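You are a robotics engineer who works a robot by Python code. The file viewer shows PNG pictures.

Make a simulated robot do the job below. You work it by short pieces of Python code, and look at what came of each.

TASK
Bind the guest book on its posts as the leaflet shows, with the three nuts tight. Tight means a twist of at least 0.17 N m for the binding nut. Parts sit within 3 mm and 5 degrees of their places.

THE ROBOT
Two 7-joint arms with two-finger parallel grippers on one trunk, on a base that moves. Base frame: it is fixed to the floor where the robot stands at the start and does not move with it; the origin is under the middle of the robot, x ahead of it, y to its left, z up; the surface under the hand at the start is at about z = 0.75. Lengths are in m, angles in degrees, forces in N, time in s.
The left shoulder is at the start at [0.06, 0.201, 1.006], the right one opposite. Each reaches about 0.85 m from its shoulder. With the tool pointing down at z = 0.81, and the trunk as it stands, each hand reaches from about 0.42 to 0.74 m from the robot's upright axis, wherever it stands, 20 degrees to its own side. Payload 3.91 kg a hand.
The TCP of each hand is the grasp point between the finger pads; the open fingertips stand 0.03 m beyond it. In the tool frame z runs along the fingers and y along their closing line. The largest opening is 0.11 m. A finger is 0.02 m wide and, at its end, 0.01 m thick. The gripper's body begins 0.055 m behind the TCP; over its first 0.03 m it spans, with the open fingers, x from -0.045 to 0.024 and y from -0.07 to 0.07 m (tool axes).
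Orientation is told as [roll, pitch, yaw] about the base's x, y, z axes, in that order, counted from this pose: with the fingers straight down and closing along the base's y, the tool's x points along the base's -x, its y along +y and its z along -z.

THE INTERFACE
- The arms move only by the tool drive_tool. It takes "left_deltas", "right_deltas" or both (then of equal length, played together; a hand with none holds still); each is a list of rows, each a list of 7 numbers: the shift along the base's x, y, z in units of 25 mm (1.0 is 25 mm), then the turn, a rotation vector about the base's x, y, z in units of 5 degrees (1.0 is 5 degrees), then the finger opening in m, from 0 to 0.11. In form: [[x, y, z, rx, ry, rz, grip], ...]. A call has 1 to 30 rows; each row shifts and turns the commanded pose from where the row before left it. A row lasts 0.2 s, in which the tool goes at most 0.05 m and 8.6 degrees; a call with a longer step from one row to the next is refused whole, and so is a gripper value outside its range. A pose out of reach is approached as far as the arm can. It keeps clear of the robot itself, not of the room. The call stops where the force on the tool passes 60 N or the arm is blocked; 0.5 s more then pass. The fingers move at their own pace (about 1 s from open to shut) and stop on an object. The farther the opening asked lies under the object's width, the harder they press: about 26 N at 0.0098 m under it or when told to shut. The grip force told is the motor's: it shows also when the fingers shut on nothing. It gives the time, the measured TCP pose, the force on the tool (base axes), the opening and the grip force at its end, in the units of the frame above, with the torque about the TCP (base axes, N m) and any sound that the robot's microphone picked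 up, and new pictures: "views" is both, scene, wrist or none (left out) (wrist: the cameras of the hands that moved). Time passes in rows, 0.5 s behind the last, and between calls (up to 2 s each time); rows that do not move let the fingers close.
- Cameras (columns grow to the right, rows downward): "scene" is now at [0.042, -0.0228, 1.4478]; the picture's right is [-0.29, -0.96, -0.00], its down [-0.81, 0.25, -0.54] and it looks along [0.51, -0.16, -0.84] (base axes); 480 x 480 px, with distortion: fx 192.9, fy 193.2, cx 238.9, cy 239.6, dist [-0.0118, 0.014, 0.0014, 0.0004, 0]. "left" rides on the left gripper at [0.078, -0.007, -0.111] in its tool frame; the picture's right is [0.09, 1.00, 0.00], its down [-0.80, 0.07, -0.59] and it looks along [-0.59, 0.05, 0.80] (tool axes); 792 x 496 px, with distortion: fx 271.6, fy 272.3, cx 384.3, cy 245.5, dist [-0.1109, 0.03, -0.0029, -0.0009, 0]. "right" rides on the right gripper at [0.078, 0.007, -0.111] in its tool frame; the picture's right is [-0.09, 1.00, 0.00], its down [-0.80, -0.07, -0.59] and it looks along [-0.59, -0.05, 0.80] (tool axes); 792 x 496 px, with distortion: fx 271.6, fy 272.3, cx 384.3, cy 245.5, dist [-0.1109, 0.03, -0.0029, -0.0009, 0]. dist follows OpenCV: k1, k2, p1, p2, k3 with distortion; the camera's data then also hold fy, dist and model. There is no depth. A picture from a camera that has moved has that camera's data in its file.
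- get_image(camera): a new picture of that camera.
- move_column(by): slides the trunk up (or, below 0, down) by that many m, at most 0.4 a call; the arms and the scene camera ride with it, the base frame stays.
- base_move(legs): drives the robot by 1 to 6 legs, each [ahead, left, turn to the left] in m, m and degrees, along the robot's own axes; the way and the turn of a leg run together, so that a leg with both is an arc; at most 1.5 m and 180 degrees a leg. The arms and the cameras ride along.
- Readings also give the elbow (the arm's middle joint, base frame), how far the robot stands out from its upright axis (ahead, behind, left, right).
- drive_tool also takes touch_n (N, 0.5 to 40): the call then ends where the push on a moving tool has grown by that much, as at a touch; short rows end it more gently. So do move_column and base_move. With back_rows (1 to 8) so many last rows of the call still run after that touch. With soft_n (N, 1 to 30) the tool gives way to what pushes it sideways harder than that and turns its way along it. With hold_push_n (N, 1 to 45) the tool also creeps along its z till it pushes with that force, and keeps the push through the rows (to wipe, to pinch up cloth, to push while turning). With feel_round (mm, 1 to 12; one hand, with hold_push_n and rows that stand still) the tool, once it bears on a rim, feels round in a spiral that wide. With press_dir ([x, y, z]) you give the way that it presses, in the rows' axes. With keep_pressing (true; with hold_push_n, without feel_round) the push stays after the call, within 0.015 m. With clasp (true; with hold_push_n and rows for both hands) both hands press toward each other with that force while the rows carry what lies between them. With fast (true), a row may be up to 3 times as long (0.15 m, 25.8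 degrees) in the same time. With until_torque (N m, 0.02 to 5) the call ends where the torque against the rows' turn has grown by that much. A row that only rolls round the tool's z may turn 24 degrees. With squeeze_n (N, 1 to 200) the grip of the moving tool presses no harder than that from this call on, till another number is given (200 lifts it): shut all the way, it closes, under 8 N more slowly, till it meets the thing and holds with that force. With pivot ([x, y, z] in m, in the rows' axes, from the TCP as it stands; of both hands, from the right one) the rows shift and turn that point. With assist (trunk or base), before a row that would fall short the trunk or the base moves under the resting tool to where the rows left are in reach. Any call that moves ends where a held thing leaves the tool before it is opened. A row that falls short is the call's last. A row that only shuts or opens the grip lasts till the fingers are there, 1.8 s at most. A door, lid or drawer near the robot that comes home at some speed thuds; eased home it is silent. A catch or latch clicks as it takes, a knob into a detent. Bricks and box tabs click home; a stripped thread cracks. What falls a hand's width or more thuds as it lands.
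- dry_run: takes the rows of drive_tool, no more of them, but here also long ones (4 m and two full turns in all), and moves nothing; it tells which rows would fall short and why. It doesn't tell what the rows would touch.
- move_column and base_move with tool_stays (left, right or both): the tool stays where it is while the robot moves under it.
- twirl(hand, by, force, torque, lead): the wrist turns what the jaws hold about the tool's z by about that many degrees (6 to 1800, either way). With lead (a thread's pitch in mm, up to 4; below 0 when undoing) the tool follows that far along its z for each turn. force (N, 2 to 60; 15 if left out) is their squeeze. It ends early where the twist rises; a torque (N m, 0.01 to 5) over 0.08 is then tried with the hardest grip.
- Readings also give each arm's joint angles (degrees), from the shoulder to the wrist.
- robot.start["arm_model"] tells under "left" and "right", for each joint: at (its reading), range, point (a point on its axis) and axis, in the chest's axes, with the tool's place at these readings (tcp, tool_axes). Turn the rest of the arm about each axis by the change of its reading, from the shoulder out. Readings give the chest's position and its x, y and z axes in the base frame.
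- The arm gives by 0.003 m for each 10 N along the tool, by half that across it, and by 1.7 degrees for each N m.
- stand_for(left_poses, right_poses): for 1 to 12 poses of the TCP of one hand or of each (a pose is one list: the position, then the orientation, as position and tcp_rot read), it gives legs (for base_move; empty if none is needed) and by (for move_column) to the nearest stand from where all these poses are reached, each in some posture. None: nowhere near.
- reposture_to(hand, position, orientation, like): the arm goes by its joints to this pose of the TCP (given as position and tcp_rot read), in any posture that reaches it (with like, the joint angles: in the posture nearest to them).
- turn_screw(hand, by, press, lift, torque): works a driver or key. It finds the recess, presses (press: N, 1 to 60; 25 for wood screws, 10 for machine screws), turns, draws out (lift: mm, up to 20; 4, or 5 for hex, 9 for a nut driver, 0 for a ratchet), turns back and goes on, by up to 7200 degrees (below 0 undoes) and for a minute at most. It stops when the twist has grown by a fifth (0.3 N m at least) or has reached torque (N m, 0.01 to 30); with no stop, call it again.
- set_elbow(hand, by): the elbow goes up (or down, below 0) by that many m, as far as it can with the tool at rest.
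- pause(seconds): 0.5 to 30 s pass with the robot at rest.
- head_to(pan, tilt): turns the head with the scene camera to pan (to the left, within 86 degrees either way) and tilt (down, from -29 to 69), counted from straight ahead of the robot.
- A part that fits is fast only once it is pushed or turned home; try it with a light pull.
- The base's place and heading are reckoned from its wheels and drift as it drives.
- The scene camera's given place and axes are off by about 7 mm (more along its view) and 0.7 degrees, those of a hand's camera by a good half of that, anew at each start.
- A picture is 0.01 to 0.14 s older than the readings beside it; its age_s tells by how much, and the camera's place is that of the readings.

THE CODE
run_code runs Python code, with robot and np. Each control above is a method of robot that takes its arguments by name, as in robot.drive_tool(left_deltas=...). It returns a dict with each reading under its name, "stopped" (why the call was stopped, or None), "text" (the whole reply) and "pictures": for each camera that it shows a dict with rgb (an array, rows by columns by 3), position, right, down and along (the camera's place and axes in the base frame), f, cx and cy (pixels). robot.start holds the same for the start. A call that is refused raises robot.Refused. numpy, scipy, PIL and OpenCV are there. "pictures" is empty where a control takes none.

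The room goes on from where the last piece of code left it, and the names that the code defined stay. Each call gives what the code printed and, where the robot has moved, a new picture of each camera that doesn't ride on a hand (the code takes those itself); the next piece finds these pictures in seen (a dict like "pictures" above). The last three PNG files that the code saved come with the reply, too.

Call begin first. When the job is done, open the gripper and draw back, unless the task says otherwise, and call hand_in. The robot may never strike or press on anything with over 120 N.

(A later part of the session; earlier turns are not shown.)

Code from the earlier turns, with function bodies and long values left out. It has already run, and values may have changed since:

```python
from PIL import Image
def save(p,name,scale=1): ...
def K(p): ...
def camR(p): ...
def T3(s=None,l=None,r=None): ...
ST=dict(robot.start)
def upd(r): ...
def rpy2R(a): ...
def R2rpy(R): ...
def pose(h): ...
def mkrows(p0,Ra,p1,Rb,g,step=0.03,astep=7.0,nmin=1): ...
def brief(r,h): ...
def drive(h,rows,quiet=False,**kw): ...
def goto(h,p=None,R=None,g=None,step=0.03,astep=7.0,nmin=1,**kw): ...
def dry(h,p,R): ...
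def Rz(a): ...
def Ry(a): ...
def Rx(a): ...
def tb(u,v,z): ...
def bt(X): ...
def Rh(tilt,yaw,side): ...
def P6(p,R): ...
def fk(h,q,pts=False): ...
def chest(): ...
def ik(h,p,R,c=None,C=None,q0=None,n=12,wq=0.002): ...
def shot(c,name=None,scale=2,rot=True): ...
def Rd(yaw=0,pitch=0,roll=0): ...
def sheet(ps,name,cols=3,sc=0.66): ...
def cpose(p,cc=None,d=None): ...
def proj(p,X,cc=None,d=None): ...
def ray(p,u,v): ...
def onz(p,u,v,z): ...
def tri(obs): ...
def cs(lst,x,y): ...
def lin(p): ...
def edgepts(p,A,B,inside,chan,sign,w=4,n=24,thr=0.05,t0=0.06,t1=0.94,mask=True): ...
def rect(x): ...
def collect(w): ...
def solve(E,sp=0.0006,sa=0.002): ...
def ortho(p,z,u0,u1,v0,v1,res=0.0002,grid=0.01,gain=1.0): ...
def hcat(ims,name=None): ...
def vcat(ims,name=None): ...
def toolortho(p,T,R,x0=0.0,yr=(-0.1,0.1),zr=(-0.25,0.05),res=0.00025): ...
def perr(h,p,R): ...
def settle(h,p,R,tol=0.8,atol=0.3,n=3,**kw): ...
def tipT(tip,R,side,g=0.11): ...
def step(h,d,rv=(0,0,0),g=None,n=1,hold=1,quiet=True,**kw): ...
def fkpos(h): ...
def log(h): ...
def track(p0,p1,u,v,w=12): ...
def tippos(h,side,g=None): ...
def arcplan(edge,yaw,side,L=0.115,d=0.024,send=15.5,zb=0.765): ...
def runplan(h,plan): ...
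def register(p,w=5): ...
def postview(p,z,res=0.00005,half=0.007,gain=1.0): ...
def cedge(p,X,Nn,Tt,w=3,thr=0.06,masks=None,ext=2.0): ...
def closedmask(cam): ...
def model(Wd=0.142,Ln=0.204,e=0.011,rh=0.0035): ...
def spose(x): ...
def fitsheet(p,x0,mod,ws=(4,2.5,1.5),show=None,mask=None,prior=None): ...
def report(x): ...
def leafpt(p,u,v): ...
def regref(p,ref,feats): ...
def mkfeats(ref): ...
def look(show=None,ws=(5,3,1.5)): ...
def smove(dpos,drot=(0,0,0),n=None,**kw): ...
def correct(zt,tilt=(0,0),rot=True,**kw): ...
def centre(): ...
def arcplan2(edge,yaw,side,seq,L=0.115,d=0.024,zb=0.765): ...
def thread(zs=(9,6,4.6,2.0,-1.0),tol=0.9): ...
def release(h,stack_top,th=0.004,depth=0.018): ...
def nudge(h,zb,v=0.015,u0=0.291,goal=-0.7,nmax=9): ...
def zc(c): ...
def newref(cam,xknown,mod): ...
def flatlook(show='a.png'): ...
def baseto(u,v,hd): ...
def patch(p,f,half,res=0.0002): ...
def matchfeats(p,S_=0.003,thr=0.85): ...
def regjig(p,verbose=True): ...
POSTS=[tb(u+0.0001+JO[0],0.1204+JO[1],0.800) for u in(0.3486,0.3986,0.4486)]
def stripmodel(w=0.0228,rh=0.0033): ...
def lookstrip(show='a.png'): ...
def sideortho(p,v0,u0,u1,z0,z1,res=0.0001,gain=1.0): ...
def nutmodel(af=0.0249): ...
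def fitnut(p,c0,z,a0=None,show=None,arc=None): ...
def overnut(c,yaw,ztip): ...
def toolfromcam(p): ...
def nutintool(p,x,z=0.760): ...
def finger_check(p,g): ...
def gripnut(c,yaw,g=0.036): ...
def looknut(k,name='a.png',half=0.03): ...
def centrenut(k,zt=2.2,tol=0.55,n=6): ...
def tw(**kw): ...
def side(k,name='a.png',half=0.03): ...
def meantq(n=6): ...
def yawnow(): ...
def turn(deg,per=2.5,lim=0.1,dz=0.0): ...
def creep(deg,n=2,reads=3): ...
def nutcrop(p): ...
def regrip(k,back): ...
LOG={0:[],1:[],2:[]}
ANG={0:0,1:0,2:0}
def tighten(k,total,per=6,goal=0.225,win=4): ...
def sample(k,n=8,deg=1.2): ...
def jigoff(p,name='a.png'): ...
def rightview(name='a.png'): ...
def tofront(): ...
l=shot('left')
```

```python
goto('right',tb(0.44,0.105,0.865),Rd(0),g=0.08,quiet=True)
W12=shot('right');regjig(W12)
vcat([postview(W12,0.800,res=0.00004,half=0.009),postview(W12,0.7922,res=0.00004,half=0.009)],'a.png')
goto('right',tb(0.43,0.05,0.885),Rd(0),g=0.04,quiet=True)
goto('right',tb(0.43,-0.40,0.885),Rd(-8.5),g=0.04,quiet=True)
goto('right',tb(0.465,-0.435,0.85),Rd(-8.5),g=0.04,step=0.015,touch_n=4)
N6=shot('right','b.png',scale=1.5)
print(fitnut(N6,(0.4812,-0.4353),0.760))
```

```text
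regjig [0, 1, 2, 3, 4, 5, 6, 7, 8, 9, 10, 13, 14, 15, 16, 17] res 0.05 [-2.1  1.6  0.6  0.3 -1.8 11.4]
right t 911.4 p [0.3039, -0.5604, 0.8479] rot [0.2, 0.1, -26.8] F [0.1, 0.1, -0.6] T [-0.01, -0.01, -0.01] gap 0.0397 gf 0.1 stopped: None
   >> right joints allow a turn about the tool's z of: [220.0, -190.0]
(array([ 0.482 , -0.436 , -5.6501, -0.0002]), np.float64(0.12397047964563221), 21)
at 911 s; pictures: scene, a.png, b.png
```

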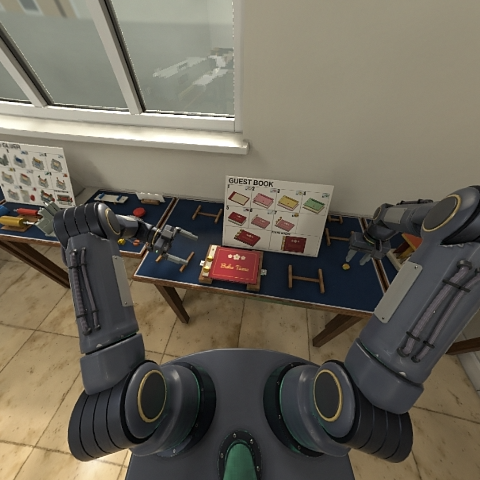

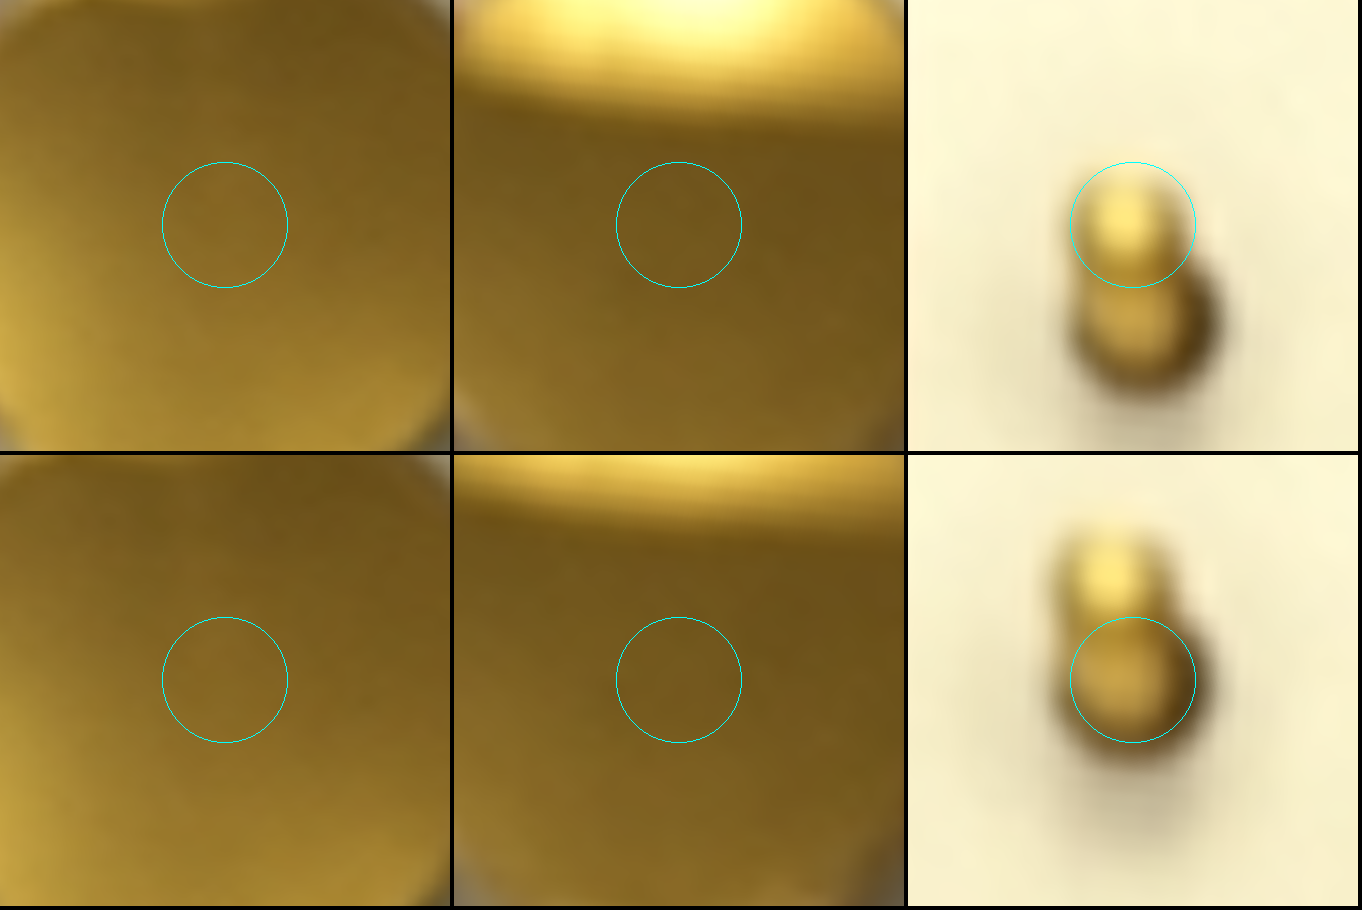

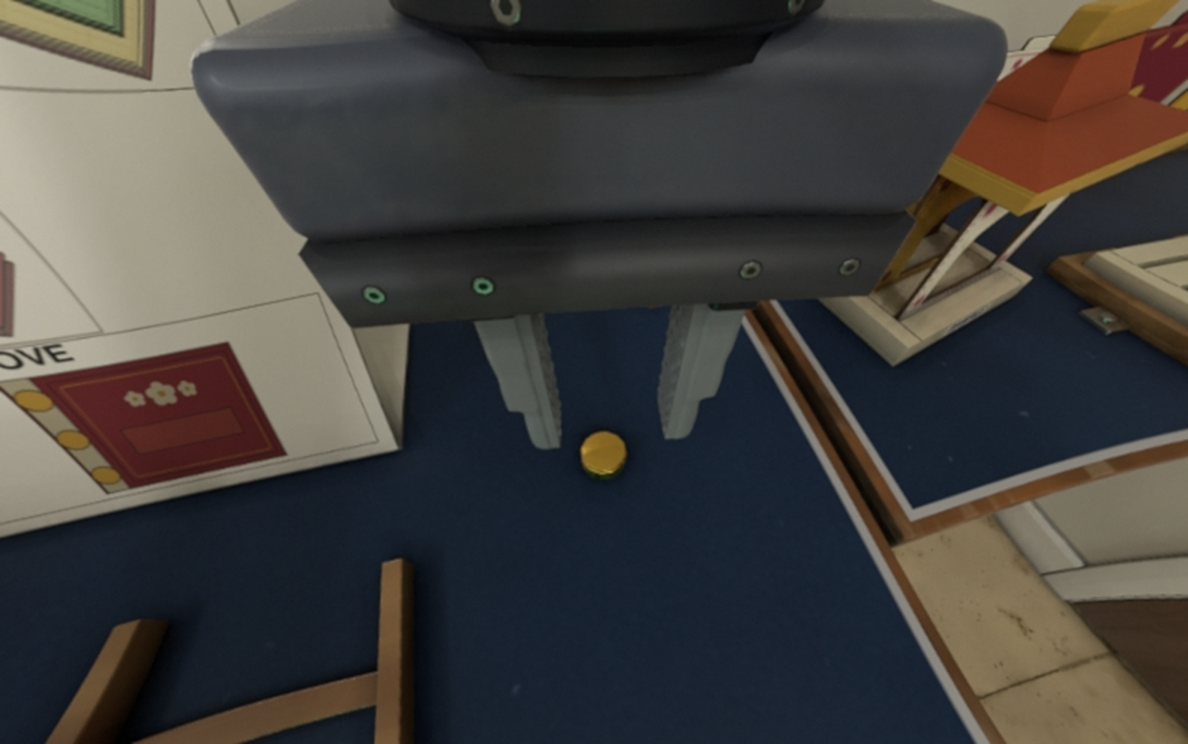

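```python
POSTS[2]=POSTS[2]+tb(0,0.00015,0)
cB=(0.4818,-0.4357)
goto('right',tb(cB[0],cB[1],0.772+0.0295),Rd(-8),g=0.038,step=0.008,touch_n=3)
p=shot('right');x,cost,n=fitnut(p,cB,0.760);e=nutintool(p,x)*1000;print(x,cost,n,e.round(1),bt(pose('right')[0]))
assert np.hypot(e[0],e[1])<4.5
PN,EN=gripnut(tuple(x[:2]),-8,g=0.038)
Image.fromarray(PN['rgb']).rotate(180).crop((300,170,520,370)).resize((1100,1000),Image.LANCZOS).save('a.png')
```

```text
right t 913.7 p [0.3234, -0.5639, 0.8034] rot [-0.2, -0.2, -26.2] F [0.1, 0.3, 0.1] T [-0.01, -0.01, 0.01] gap 0.0379 gf 0.0 stopped: None
   >> right joints allow a turn about the tool's z of: [220.0, -190.0]
[ 0.4825 -0.4341 -6.2039 -0.0003] 0.18105790786543272 21 [ 2.9 -1.8 42.5] [ 0.4835 -0.4345  0.8034]
nut [ 0.4805 -0.4358  0.5219 -0.0004] 0.35 24 in tool [ 0.93 -0.33 24.07] z 0.7841 0.7846
nut [ 0.4806 -0.4356 -0.5896 -0.0005] 0.35 21 in tool [ 0.82 -0.   22.16] z 0.7822 0.7823
nut [ 0.4814 -0.4358 -3.7903 -0.0005] 0.27 21 in tool [-1.53  0.13 22.93] z 0.7829 0.7837
nut [ 0.4804 -0.435  -2.5278 -0.0003] 0.24 21 in tool [ 0.44 -1.07 21.81] z 0.7818 0.7832
right t 919.9 p [0.3204, -0.5637, 0.7837] rot [0.3, 0.1, -26.3] F [0.2, 0.5, 1.1] T [-0.05, 0.04, -0.01] gap 0.0224 gf 26.0 stopped: None
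   >> right joints allow a turn about the tool's z of: [220.0, -190.0]
held [  0.4809  -0.4337 -12.36    -0.0005] 0.32 15 in tool [ 0.42  0.57 21.52]
at 920 s; pictures: scene, a.png
```

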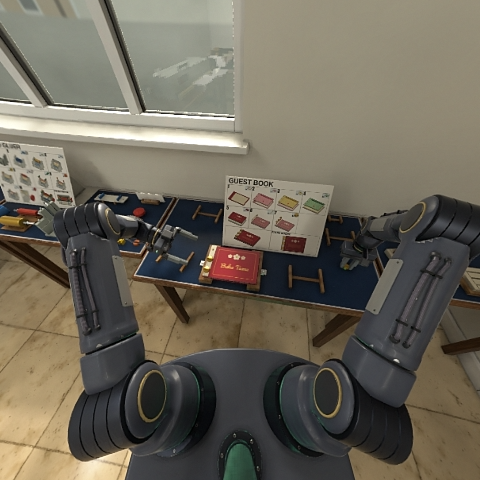

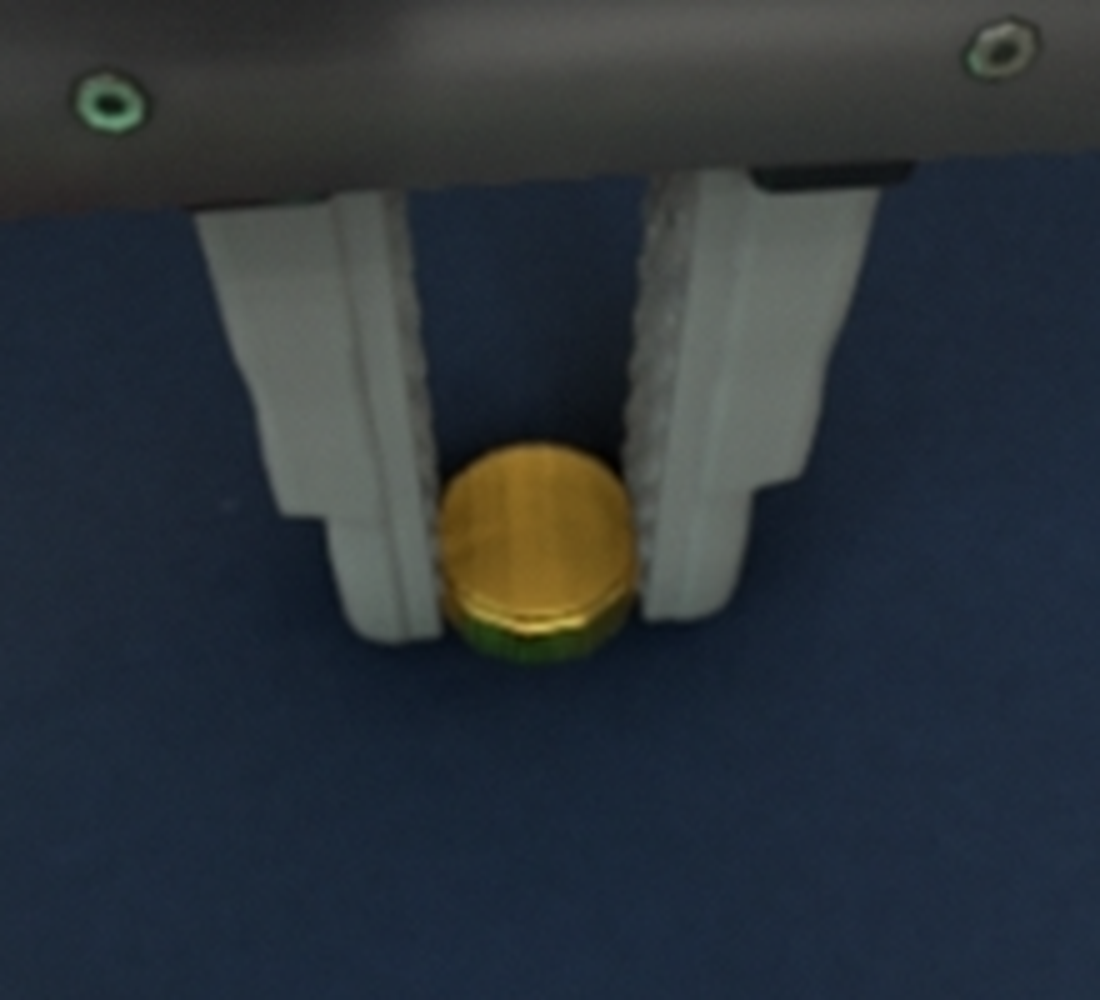

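```python
step('right',(0,0,20),n=3)
goto('right',tb(0.44,-0.42,0.87),Rd(0),step=0.02,quiet=True)
goto('right',tb(0.42,-0.1,0.875),Rd(0),step=0.03,quiet=True)
goto('right',POSTS[2]*[1,1,0]+[0,0,0.87],Rd(0),step=0.03,quiet=True)
goto('right',POSTS[2]*[1,1,0]+tb(0.0,0.002,0.842),Rd(0),step=0.008,touch_n=3)
NIT=np.array([0.0002,0.0004,0.0322])
b=centrenut(2)
```

```text
right t 929.0 p [0.4649, -0.0228, 0.843] rot [0.3, -0.2, -18.6] F [-0.1, 1.1, -1.1] T [-0.04, -0.01, 0.02] gap 0.0224 gf 25.6 stopped: None
   >> right joints allow a turn about the tool's z of: [140.0, -230.0]
nut bottom - post mm [ 1.88  0.92 10.99] tilt [0.33 0.45] tcp read [-1.4  2.8 43. ] F [-0.1, 1.1, -1.1]
nut bottom - post mm [1.06 0.49 2.61] tilt [0.23 0.47] tcp read [-0.4  2.7 35.2] F [-0.7, 0.0, -0.3]
nut bottom - post mm [-0.54 -0.12  2.29] tilt [0.23 0.42] tcp read [-2.2  1.5 34.4] F [-0.4, -0.7, -0.1]
nut bottom - post mm [-0.41 -0.06  2.37] tilt [0.24 0.42] tcp read [-2.   1.6 34.5] F [-0.1, -0.2, -0.2]
at 931 s; pictures: scene, a.png
```

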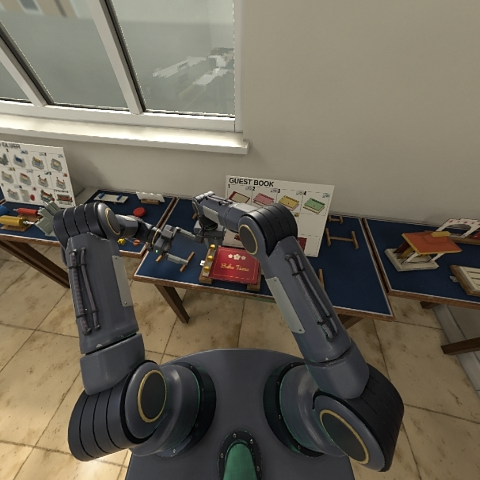

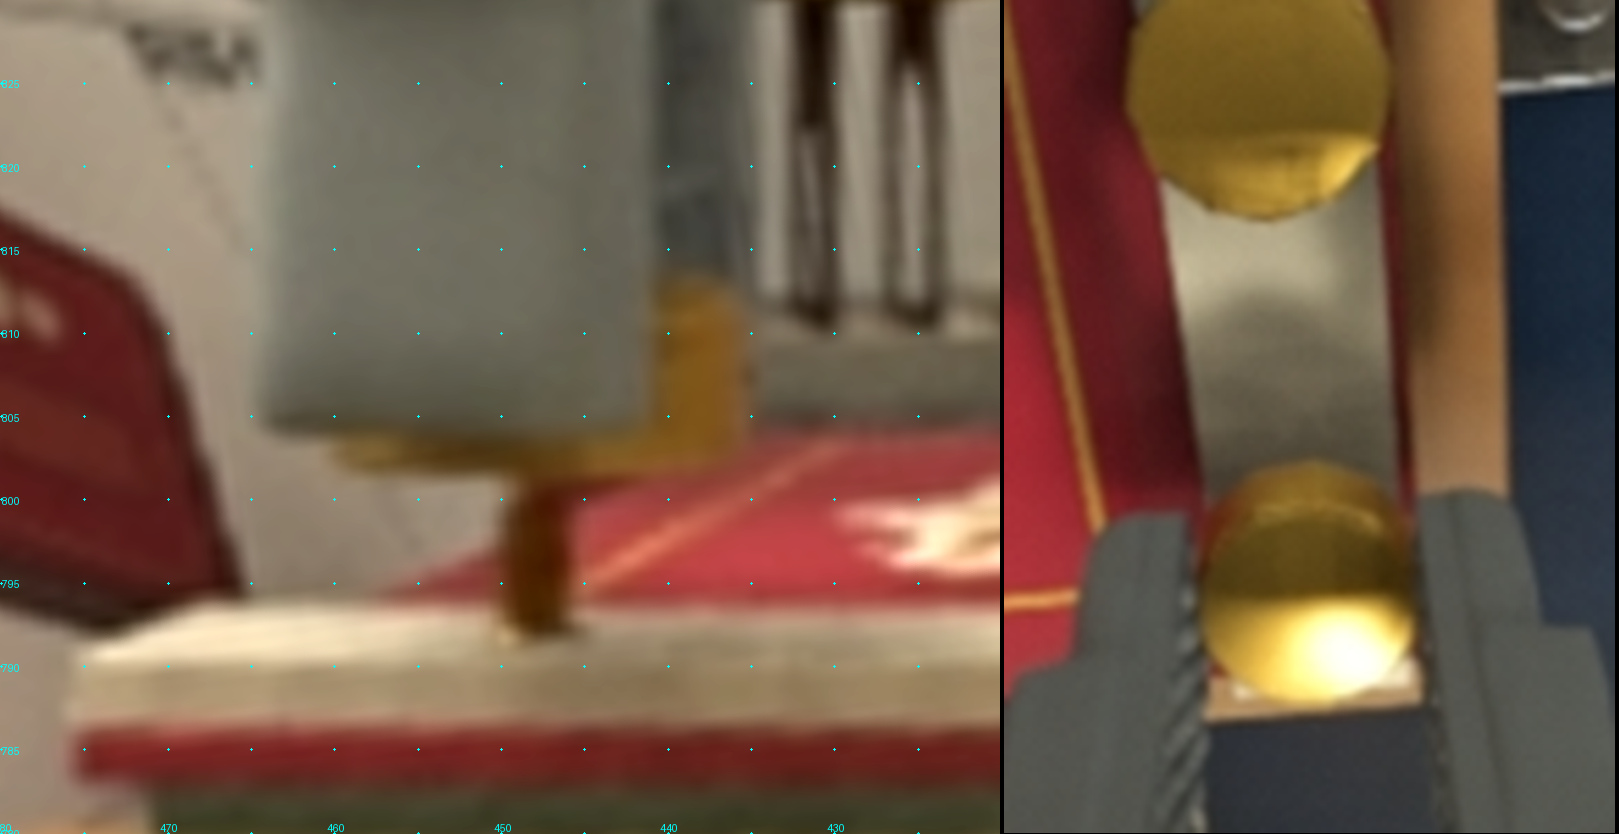

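```python
step('right',(0.2,0,-2.2),n=4,hold=1,touch_n=3)
b,p,l=looknut(2)
step('right',(-b[0]*0.6,-b[1]*0.6,-7),n=10,hold=0,touch_n=3,quiet=False)
b,p,l=looknut(2)
```

```text
nut bottom - post mm [-0.08 -0.44  1.11] tilt [0.21 0.45] tcp read [-1.1  1.6 33.5] F [-0.2, -0.1, -0.7]
right t 935.0 p [0.4628, -0.0235, 0.8257] rot [0.2, -0.2, -18.6] F [0.1, 0.8, -1.2] T [0.01, 0.0, -0.02] gap 0.0224 gf 26.2 stopped: stopped in row 10 (right hand): the force on the tool changed by as much as was asked; the commanded pose now lies on the row's line, as far along as the tool got
   >> right joints allow a turn about the tool's z of: [140.0, -230.0] | stopped in row 10 (right hand): the force on the tool changed by as much as was asked; the commanded pose now lies on the row's line, as far along as the tool got
nut bottom - post mm [-0.12  0.17 -5.07] tilt [0.3  0.42] tcp read [-3.2  1.4 25.7] F [0.1, 0.8, -1.2]
at 935 s; pictures: scene, a.png
```

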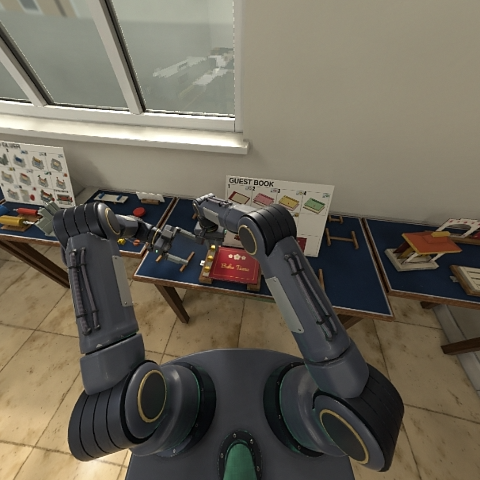

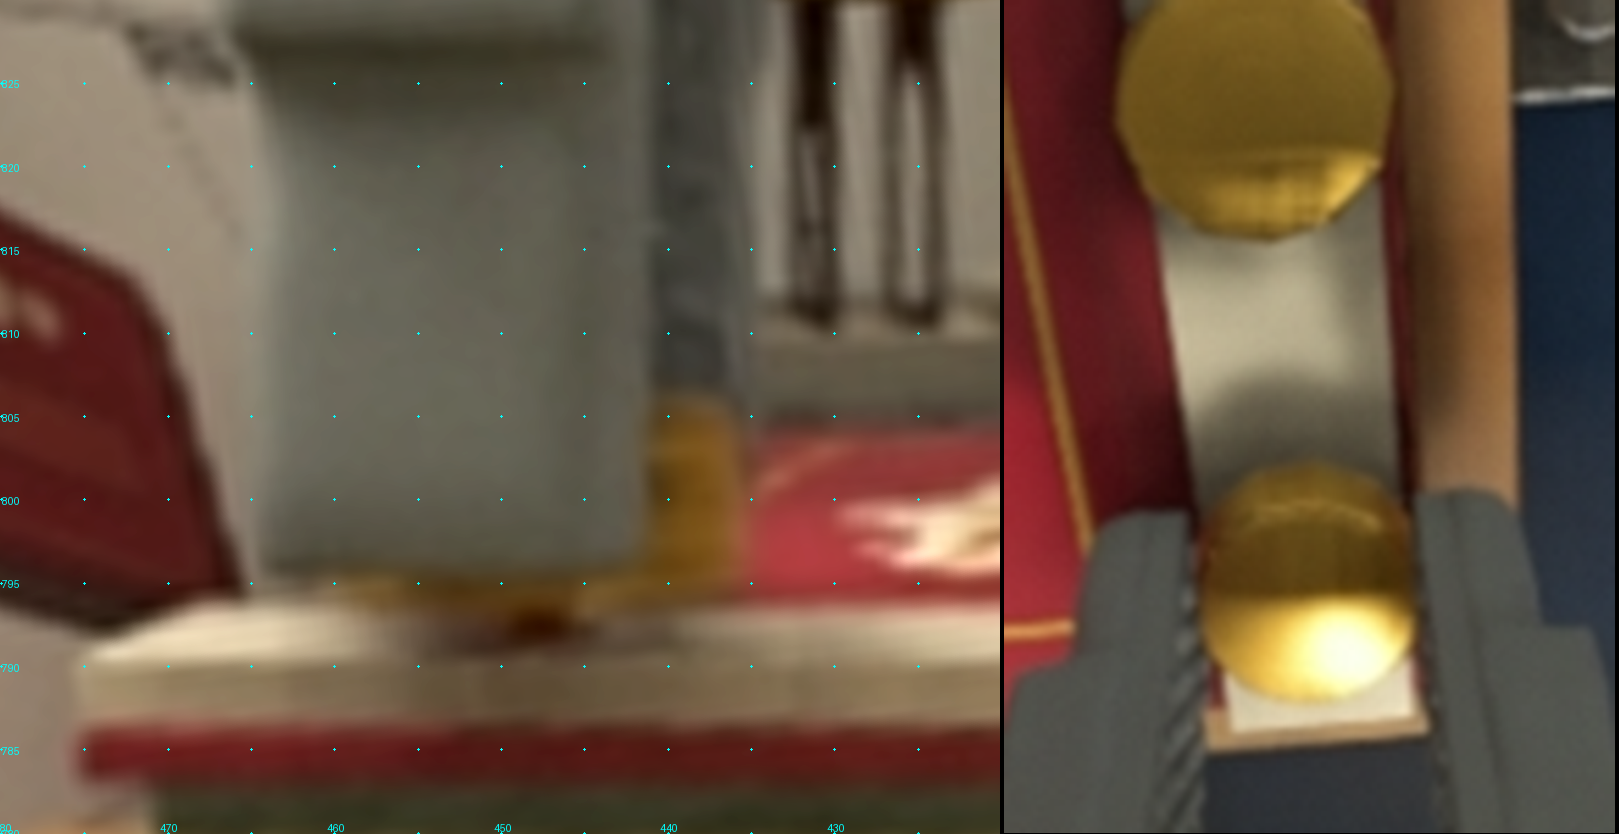

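```python
r=tw(by=360,force=15,lead=0.8)
side(2)
```

```text
right t 960.8 p [0.4623, -0.0233, 0.8259] rot [0.0, -0.2, -18.5] F [-0.2, -0.2, -0.4] T [0.0, -0.03, 0.0] gap 0.0356 gf 0.1 stopped: None
   >> fingers rolled: 360.0 | strokes: 4
   q7 44.9 tcp [0.4464 0.1224 0.8259] ['left_mean force', 'right_mean force', 'fingers rolled', 'strokes']
at 961 s; pictures: scene, a.png
```

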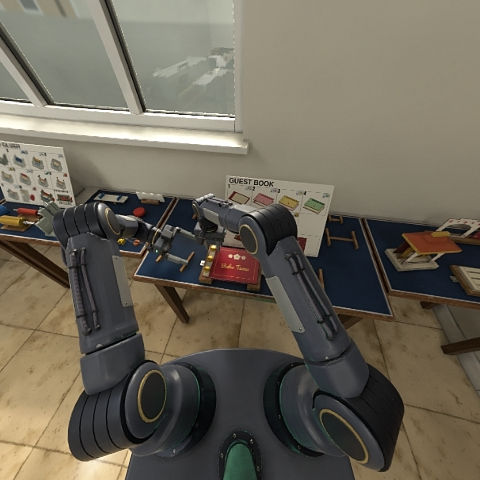

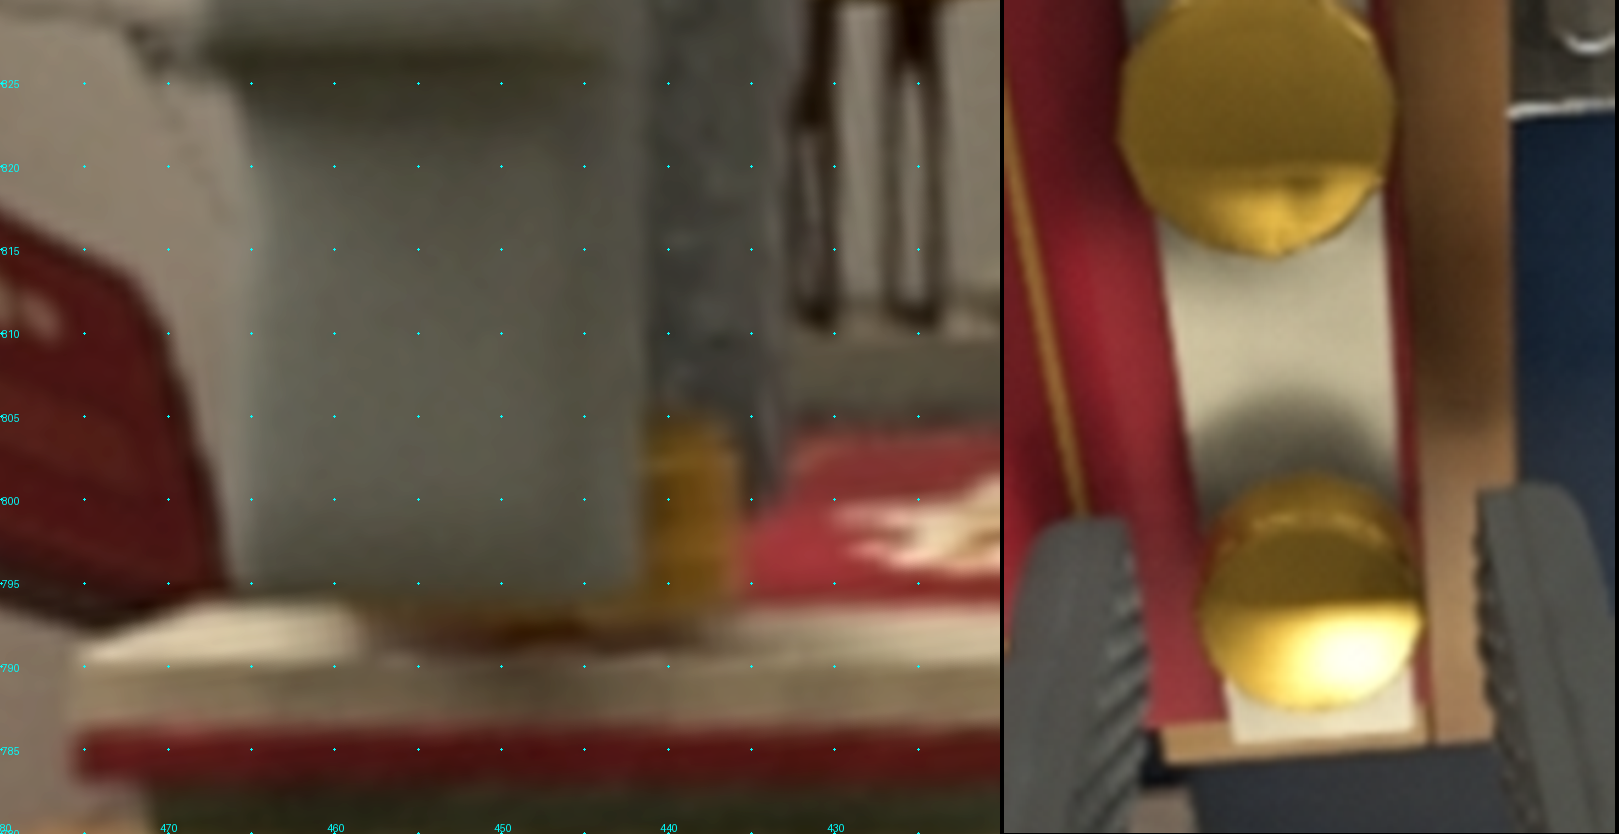

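```python
r=tw(by=720,force=15,lead=0.8)
side(2)
ANG[2]=0;LOG[2]=[]
regrip(2,45)
tighten(2,90,goal=0.2)
```

```text
right t 1008.1 p [0.4629, -0.0243, 0.8245] rot [0.5, -0.4, -18.7] F [0.0, -1.0, 0.0] T [-0.01, -0.05, 0.0] gap 0.0356 gf 0.1 stopped: None
   >> fingers rolled: 720.0 | strokes: 6
   q7 45.5 tcp [0.4473 0.1217 0.8245] ['left_mean force', 'right_mean force', 'fingers rolled', 'strokes']
  regrip 6 off [-0.4 -0. ] z 0.8247 tilt [-0.1  0.8]
  gap 0.0223 F [0.3, 0.4, 0.3] T [0.0, -0.04, 0.01] yaw 44.4
[(6, 0.0), (12, 0.03), (18, 0.02), (24, 0.04), (30, 0.0), (36, 0.01), (42, 0.01), (48, 0.04), (54, 0.06), (60, 0.01), (66, 0.01), (72, -0.03), (77, 0.04), (84, 0.01), (90, 0.03)] F [-0.4, -1.0, -1.1] gap 0.0223 yaw -45
at 1026 s; pictures: scene, a.png
```

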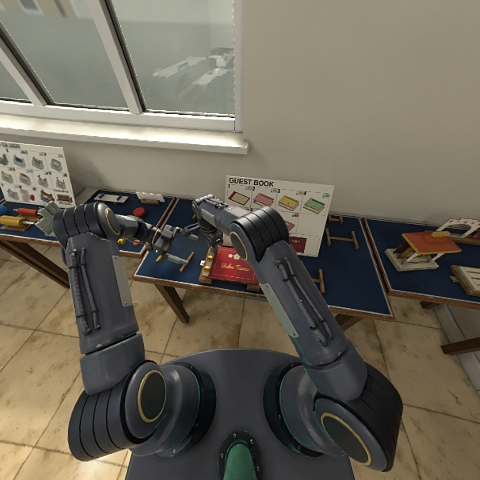

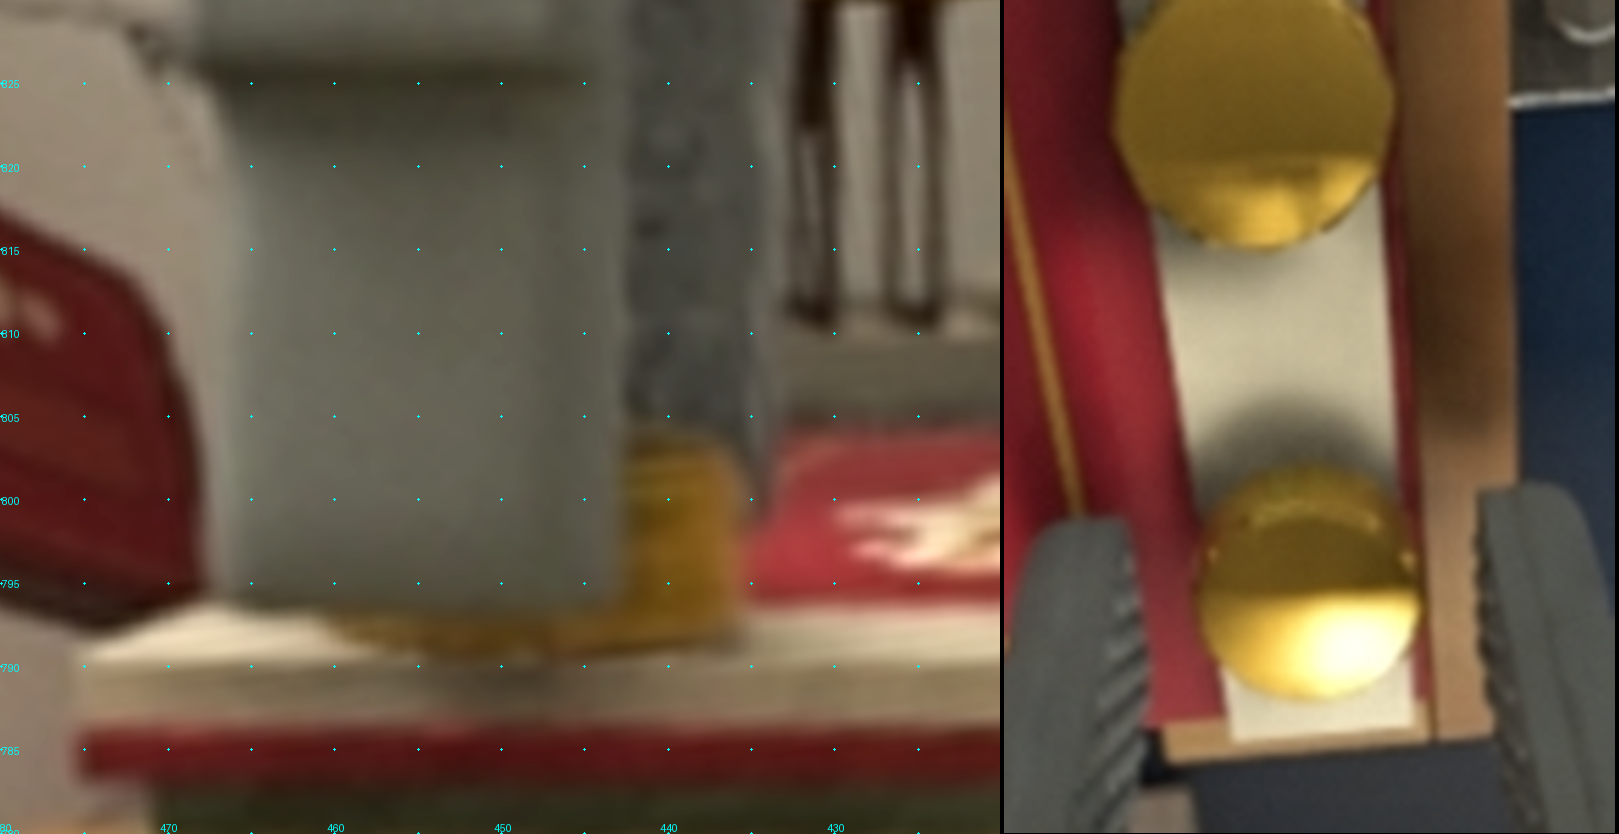

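```python
for i in range(2):
    regrip(2,90)
    tighten(2,90,goal=0.2)
    if np.mean([a[1] for a in LOG[2][-4:]])>0.1:break
```

```text
regrip 5 off [-1.4 -1.4] z 0.8264 tilt [-0.2  0.6]
  regrip 5 off [-0.2  1. ] z 0.8267 tilt [0.  0.4]
  gap 0.0223 F [0.1, 0.0, 0.1] T [0.04, 0.01, -0.01] yaw 44.5
[(36, 0.01), (42, 0.01), (48, 0.04), (54, 0.06), (60, 0.01), (66, 0.01), (72, -0.03), (77, 0.04), (84, 0.01), (90, 0.03), (95, 0.0), (102, 0.02), (108, -0.02), (113, 0.01), (120, 0.02), (126, 0.02), (132, 0.03), (138, 0.05), (143, 0.0), (150, 0.03), (156, 0.0), (162, 0.01), (167, 0.03), (174, 0.02), (179, 0.01)] F [0.2, 0.5, -1.3] gap 0.0223 yaw -45
  regrip 4 off [-0.3  0.1] z 0.8219 tilt [-0.1 -0.2]
  regrip 4 off [ 0.6 -0.6] z 0.8245 tilt [ 0.1 -0. ]
  gap 0.0223 F [0.4, 0.1, -0.4] T [-0.01, 0.01, -0.03] yaw 44.6
[(126, 0.02), (132, 0.03), (138, 0.05), (143, 0.0), (150, 0.03), (156, 0.0), (162, 0.01), (167, 0.03), (174, 0.02), (179, 0.01), (185, 0.02), (191, 0.01), (198, 0.03), (203, 0.02), (209, 0.04), (215, 0.04), (222, 0.1), (227, 0.07), (233, 0.06), (239, 0.09), (245, 0.1), (251, 0.13), (257, 0.11), (263, 0.11), (269, 0.1)] F [0.1, -0.8, 0.0] gap 0.0223 yaw -45
at 1065 s; pictures: scene
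```

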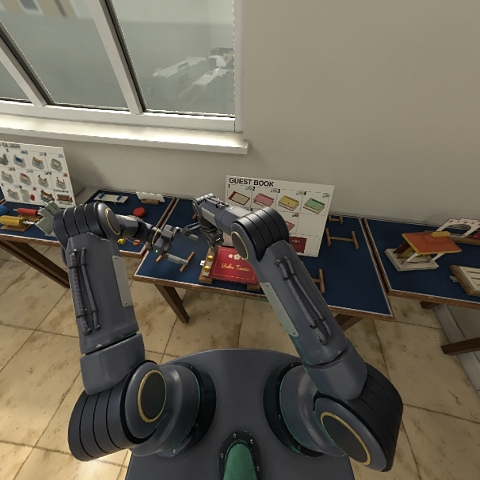

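```python
regrip(2,90)
tighten(2,78,goal=0.215)
m2=sample(2)
```

```text
regrip 6 off [-0.9 -0.3] z 0.8239 tilt [-0.1  0.3]
  gap 0.0222 F [-0.5, 0.2, 0.0] T [-0.02, -0.01, -0.01] yaw 44.7
[(203, 0.02), (209, 0.04), (215, 0.04), (222, 0.1), (227, 0.07), (233, 0.06), (239, 0.09), (245, 0.1), (251, 0.13), (257, 0.11), (263, 0.11), (269, 0.1), (275, 0.13), (281, 0.1), (287, 0.12), (293, 0.14), (299, 0.14), (305, 0.14), (311, 0.18), (317, 0.13), (323, 0.15), (329, 0.17), (335, 0.16), (341, 0.2), (347, 0.21)] F [-1.5, 1.5, -0.6] gap 0.0226 yaw -33
[0.21, 0.09, 0.22, 0.18, 0.25, 0.24, 0.22, 0.29] mean 0.212 +- 0.021 [0.0226, 0.0226, 0.0226, 0.0226, 0.0226, 0.0226, 0.0226, 0.0226] F [-4.1, -1.1, -0.1]
at 1086 s; pictures: scene
```

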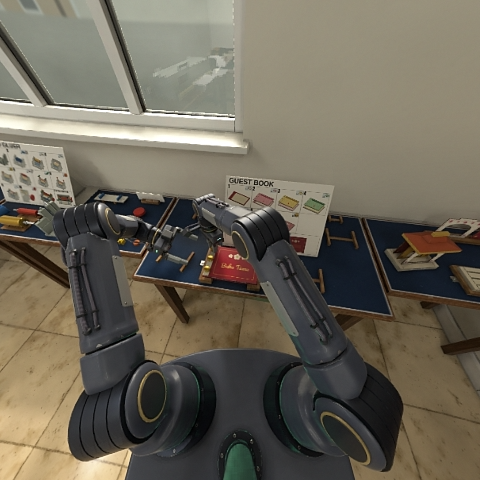

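```python
m2=sample(2,n=8,deg=1.2)
print(ANG)
```

```text
[0.23, 0.19, 0.23, 0.26, 0.23, 0.23, 0.27, 0.23] mean 0.234 +- 0.008 [0.0226, 0.0226, 0.0226, 0.0226, 0.0226, 0.0226, 0.0225, 0.0225] F [-3.3, 1.2, 0.9]
{0: np.float64(357.79999999999995), 1: np.float64(68.99999999999997), 2: np.float64(366.19999999999993)}
at 1091 s; pictures: scene
```

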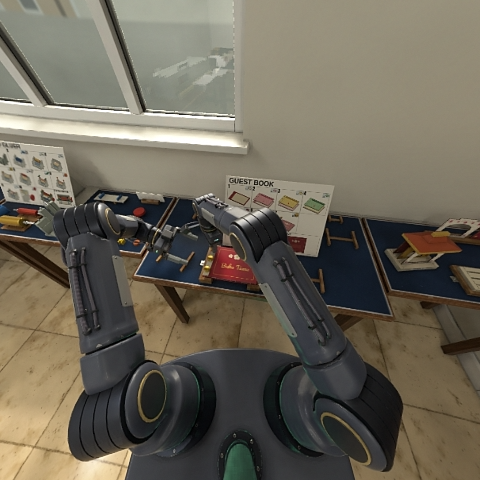

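```python
step('right',(0,0,0),g=0.036,hold=3)
step('right',(0,0,22),n=4)
def overpost(k,yaw):
    goto('right',POSTS[k]*[1,1,0]+tb(0,0.001,0.847),Rd(yaw),g=0.036,step=0.015,quiet=True)
    for z in(0.840,0.8255,0.8255):
        p=shot('right');n=regjig(p,False);T,Rt=toolfromcam(p);b=(bt(T+Rt@np.array([0,0,0.026]))-bt(POSTS[k]))*1000
        print(n,b[:2].round(1),round(T[2],4))
        step('right',(-b[0]*.9,-b[1]*.9,(z-T[2])*1000),n=max(1,int(abs(z-T[2])/0.003)),touch_n=3)
overpost(1,0)
side(1)
GAPS=[]
for i in range(5):
    step('right',(0,0,0),g=0.0,hold=6,squeeze_n=4)
    GAPS.append((round(yawnow(),1),ST['right_finger_gap'],ST['right_torque'][2]));print(GAPS[-1],ST['right_ft_force'])
    step('right',(0,0,0),g=0.031,hold=2)
    if i<4:step('right',(0,0,0),(0,0,-9),n=2)
```

```text
16 [-0.2 -0.9] 0.8472
16 [-0.9  0.1] 0.8387
15 [0.1 0.1] 0.8251
(np.float64(-0.1), 0.0237, -0.04) [1.2, 0.6, 0.2]
(np.float64(-9.0), 0.0229, 0.02) [-0.8, -3.3, 0.0]
(np.float64(-17.9), 0.024, 0.07) [-0.6, -1.9, -0.2]
(np.float64(-27.0), 0.0247, 0.02) [0.7, 1.1, -0.7]
(np.float64(-36.1), 0.0244, 0.03) [-1.4, -2.6, 0.4]
at 1122 s; pictures: scene, a.png
```

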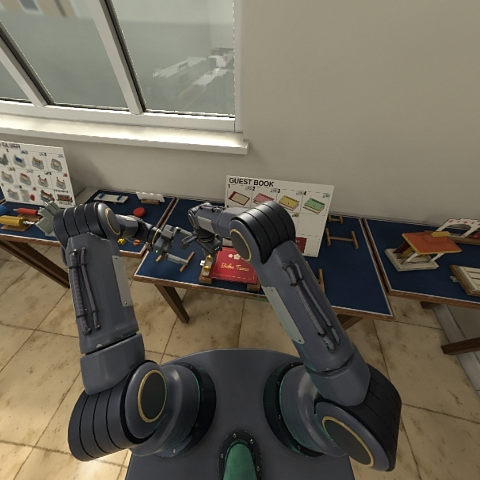

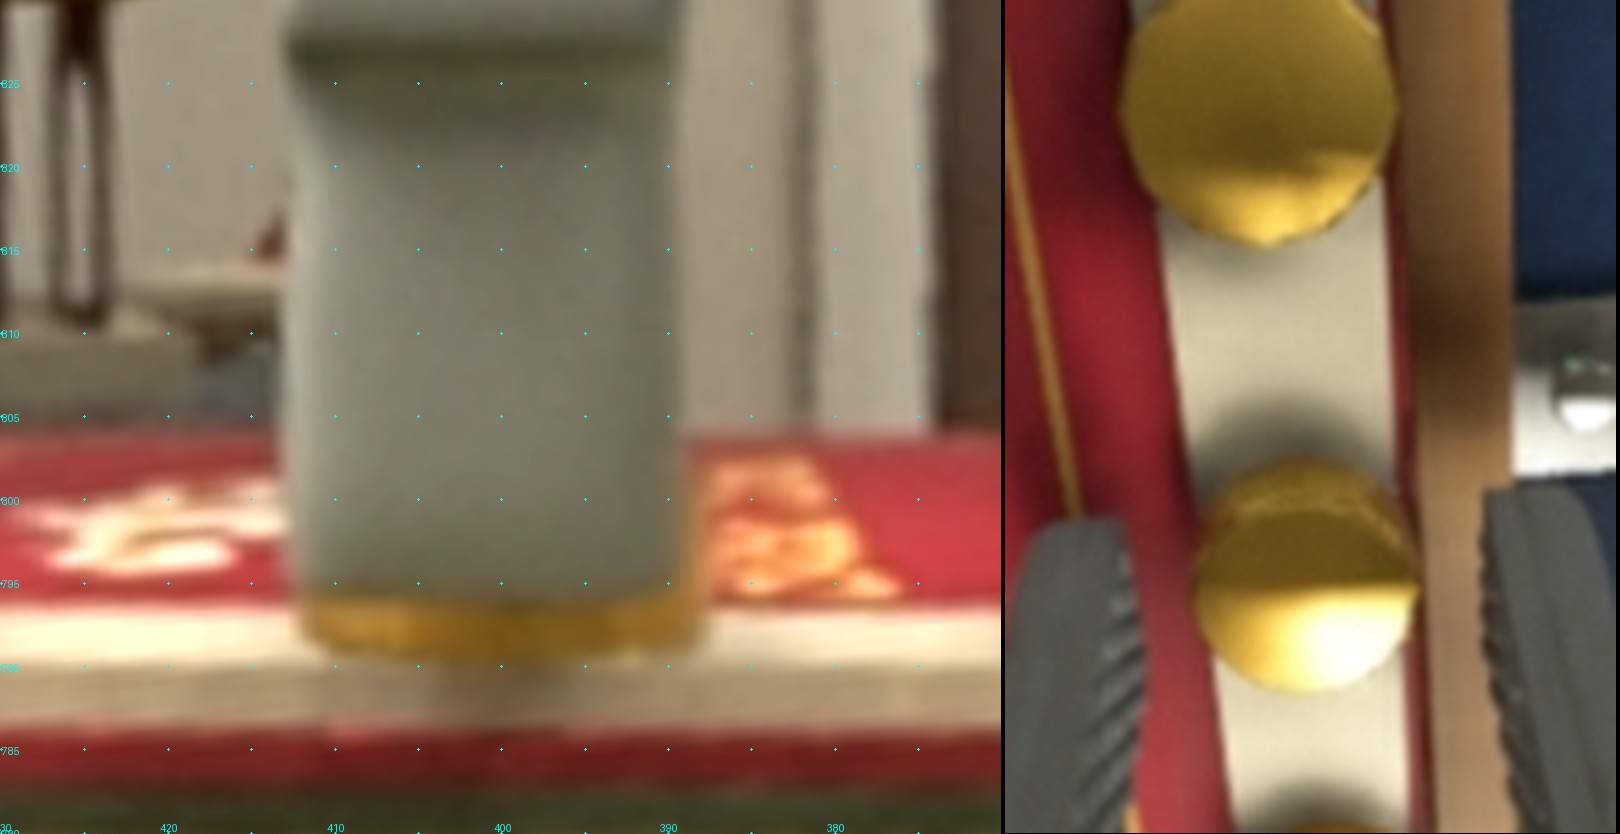

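```python
step('right',(0,0,0),(0,0,-8-yawnow()),n=5)
p=shot('right');n=regjig(p,False);T,Rt=toolfromcam(p);b=(bt(T+Rt@np.array([0,0,0.026]))-bt(POSTS[1]))*1000;print(n,b[:2],T[2],yawnow())
if np.hypot(*b[:2])>0.8 or abs(T[2]-0.825)>0.0012:step('right',(-b[0]*.8,-b[1]*.8,(0.825-T[2])*800))
step('right',(0,0,0),g=0.0,hold=5,squeeze_n=200);print(ST['right_finger_gap'],ST['right_torque'],ST['right_ft_force'],ST['right_grip_force'] if 'right_grip_force' in ST else '')
m1=sample(1,n=9,deg=1.1)
```

```text
16 [ 0.6921 -0.4909] 0.8261442805386771 -8.280000000000003
0.0222 [0.03, 0.04, 0.03] [-3.8, -2.7, 1.3] 25.8
[0.01, -0.03, 0.04, 0.01, 0.02, 0.03, -0.01, 0.02, 0.0] mean 0.010 +- 0.007 [0.0222, 0.0222, 0.0222, 0.0222, 0.0222, 0.0222, 0.0222, 0.0222, 0.0222] F [-0.2, -1.0, -1.1]
at 1132 s; pictures: scene
```

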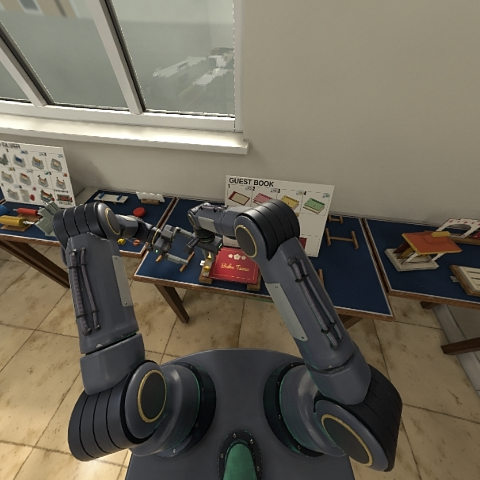

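```python
FLATS={0:3.0,2:-5.0}
ANG[1]=10;LOG[1]=[]
tighten(1,30,goal=0.2)
regrip(1,90)
tighten(1,90,goal=0.2)
```

```text
[(16, 0.01), (22, 0.06), (28, 0.1), (34, 0.07), (40, 0.06)] F [-0.8, -2.8, -0.6] gap 0.0222 yaw -48
  regrip 13 off [ 0.6 -1.5] z 0.8261 tilt [-0.3 -0. ]
  regrip 13 off [-0.1  1. ] z 0.8247 tilt [-0.3 -0.1]
  gap 0.0224 F [0.5, -2.3, 0.3] T [-0.02, -0.04, 0.0] yaw 42.0
goal
[(16, 0.01), (22, 0.06), (28, 0.1), (34, 0.07), (40, 0.06), (46, 0.13), (52, 0.13), (57, 0.15), (63, 0.15), (69, 0.16), (76, 0.18), (81, 0.19), (88, 0.22), (94, 0.23)] F [-0.6, -5.0, 0.7] gap 0.0226 yaw -12
at 1150 s; pictures: scene
```

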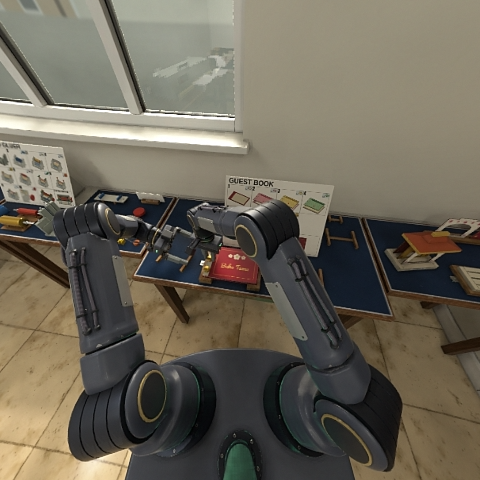

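```python
m1=sample(1,n=6,deg=1.1)
FLATS[1]=yawnow()+2.5
def leave():
    step('right',(0,0,0),g=0.036,hold=3);step('right',(0,0,22),n=4)
def regripat(k):
    y=(FLATS[k]-0.5)%45     # 0..45
    if y<15:y+=45
    overpost(k,y)
    step('right',(0,0,0),g=0.0,hold=5,squeeze_n=200);print('grip',k,'yaw %.1f'%yawnow(),ST['right_finger_gap'],ST['right_torque'],ST['right_ft_force'])
leave()
regripat(0)
m0=sample(0,n=8,deg=1.1)
```

```text
[0.24, 0.23, 0.22, 0.21, 0.26, 0.26] mean 0.237 +- 0.008 [0.0226, 0.0226, 0.0226, 0.0226, 0.0226, 0.0226] F [-1.9, -4.2, 1.1]
15 [ 0.9 -0.2] 0.8476
15 [0.5 0.1] 0.8397
15 [-0.4  0.4] 0.8262
grip 0 yaw 47.5 0.0226 [-0.02, -0.04, 0.03] [1.3, -1.0, -0.2]
[0.19, 0.12, 0.19, 0.16, 0.25, 0.18, 0.21, 0.19] mean 0.186 +- 0.013 [0.0226, 0.0226, 0.0226, 0.0226, 0.0226, 0.0226, 0.0226, 0.0226] F [0.0, -3.2, -0.3]
at 1169 s; pictures: scene
```

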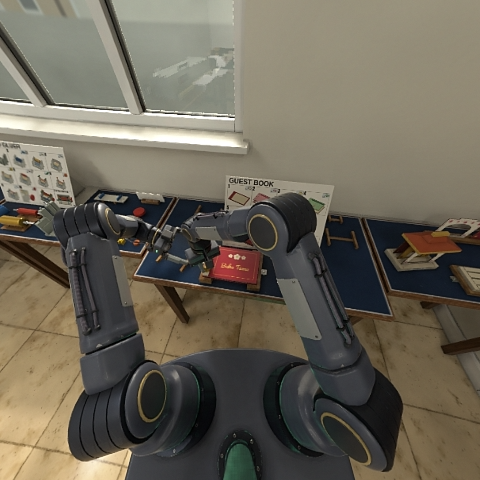

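```python
ims=[]
for nm in['V3','W1','W2','W11','W12']:
    p=globals()[nm];b=bt(POSTS[1])
    ims.append(ortho(p,0.8005,b[0]-0.016,b[0]+0.016,b[1]-0.016,b[1]+0.016,res=0.0001,grid=0,gain=1.3))
    try:print(nm,fitnut(p,b[:2],0.8015))
    except Exception as e:print(nm,e)
hcat(ims,'a.png')
```

```text
V3 (array([ 0.3995,  0.1212,  7.6332, -0.0001]), np.float64(0.533257011183285), 18)
W1 (array([  0.3997,   0.1216, -14.8526,  -0.0002]), np.float64(0.3969561627741275), 16)
W2 (array([ 0.3997,  0.1217,  1.8524, -0.0002]), np.float64(0.3960860252077995), 16)
W11 (array([  0.3993,   0.1215, -11.0804,  -0.    ]), np.float64(0.4514916812160457), 18)
W12 (array([ 0.3994,  0.1216, 12.9216,  0.0002]), np.float64(0.6330810852144586), 19)
at 1169 s; pictures: a.png
```

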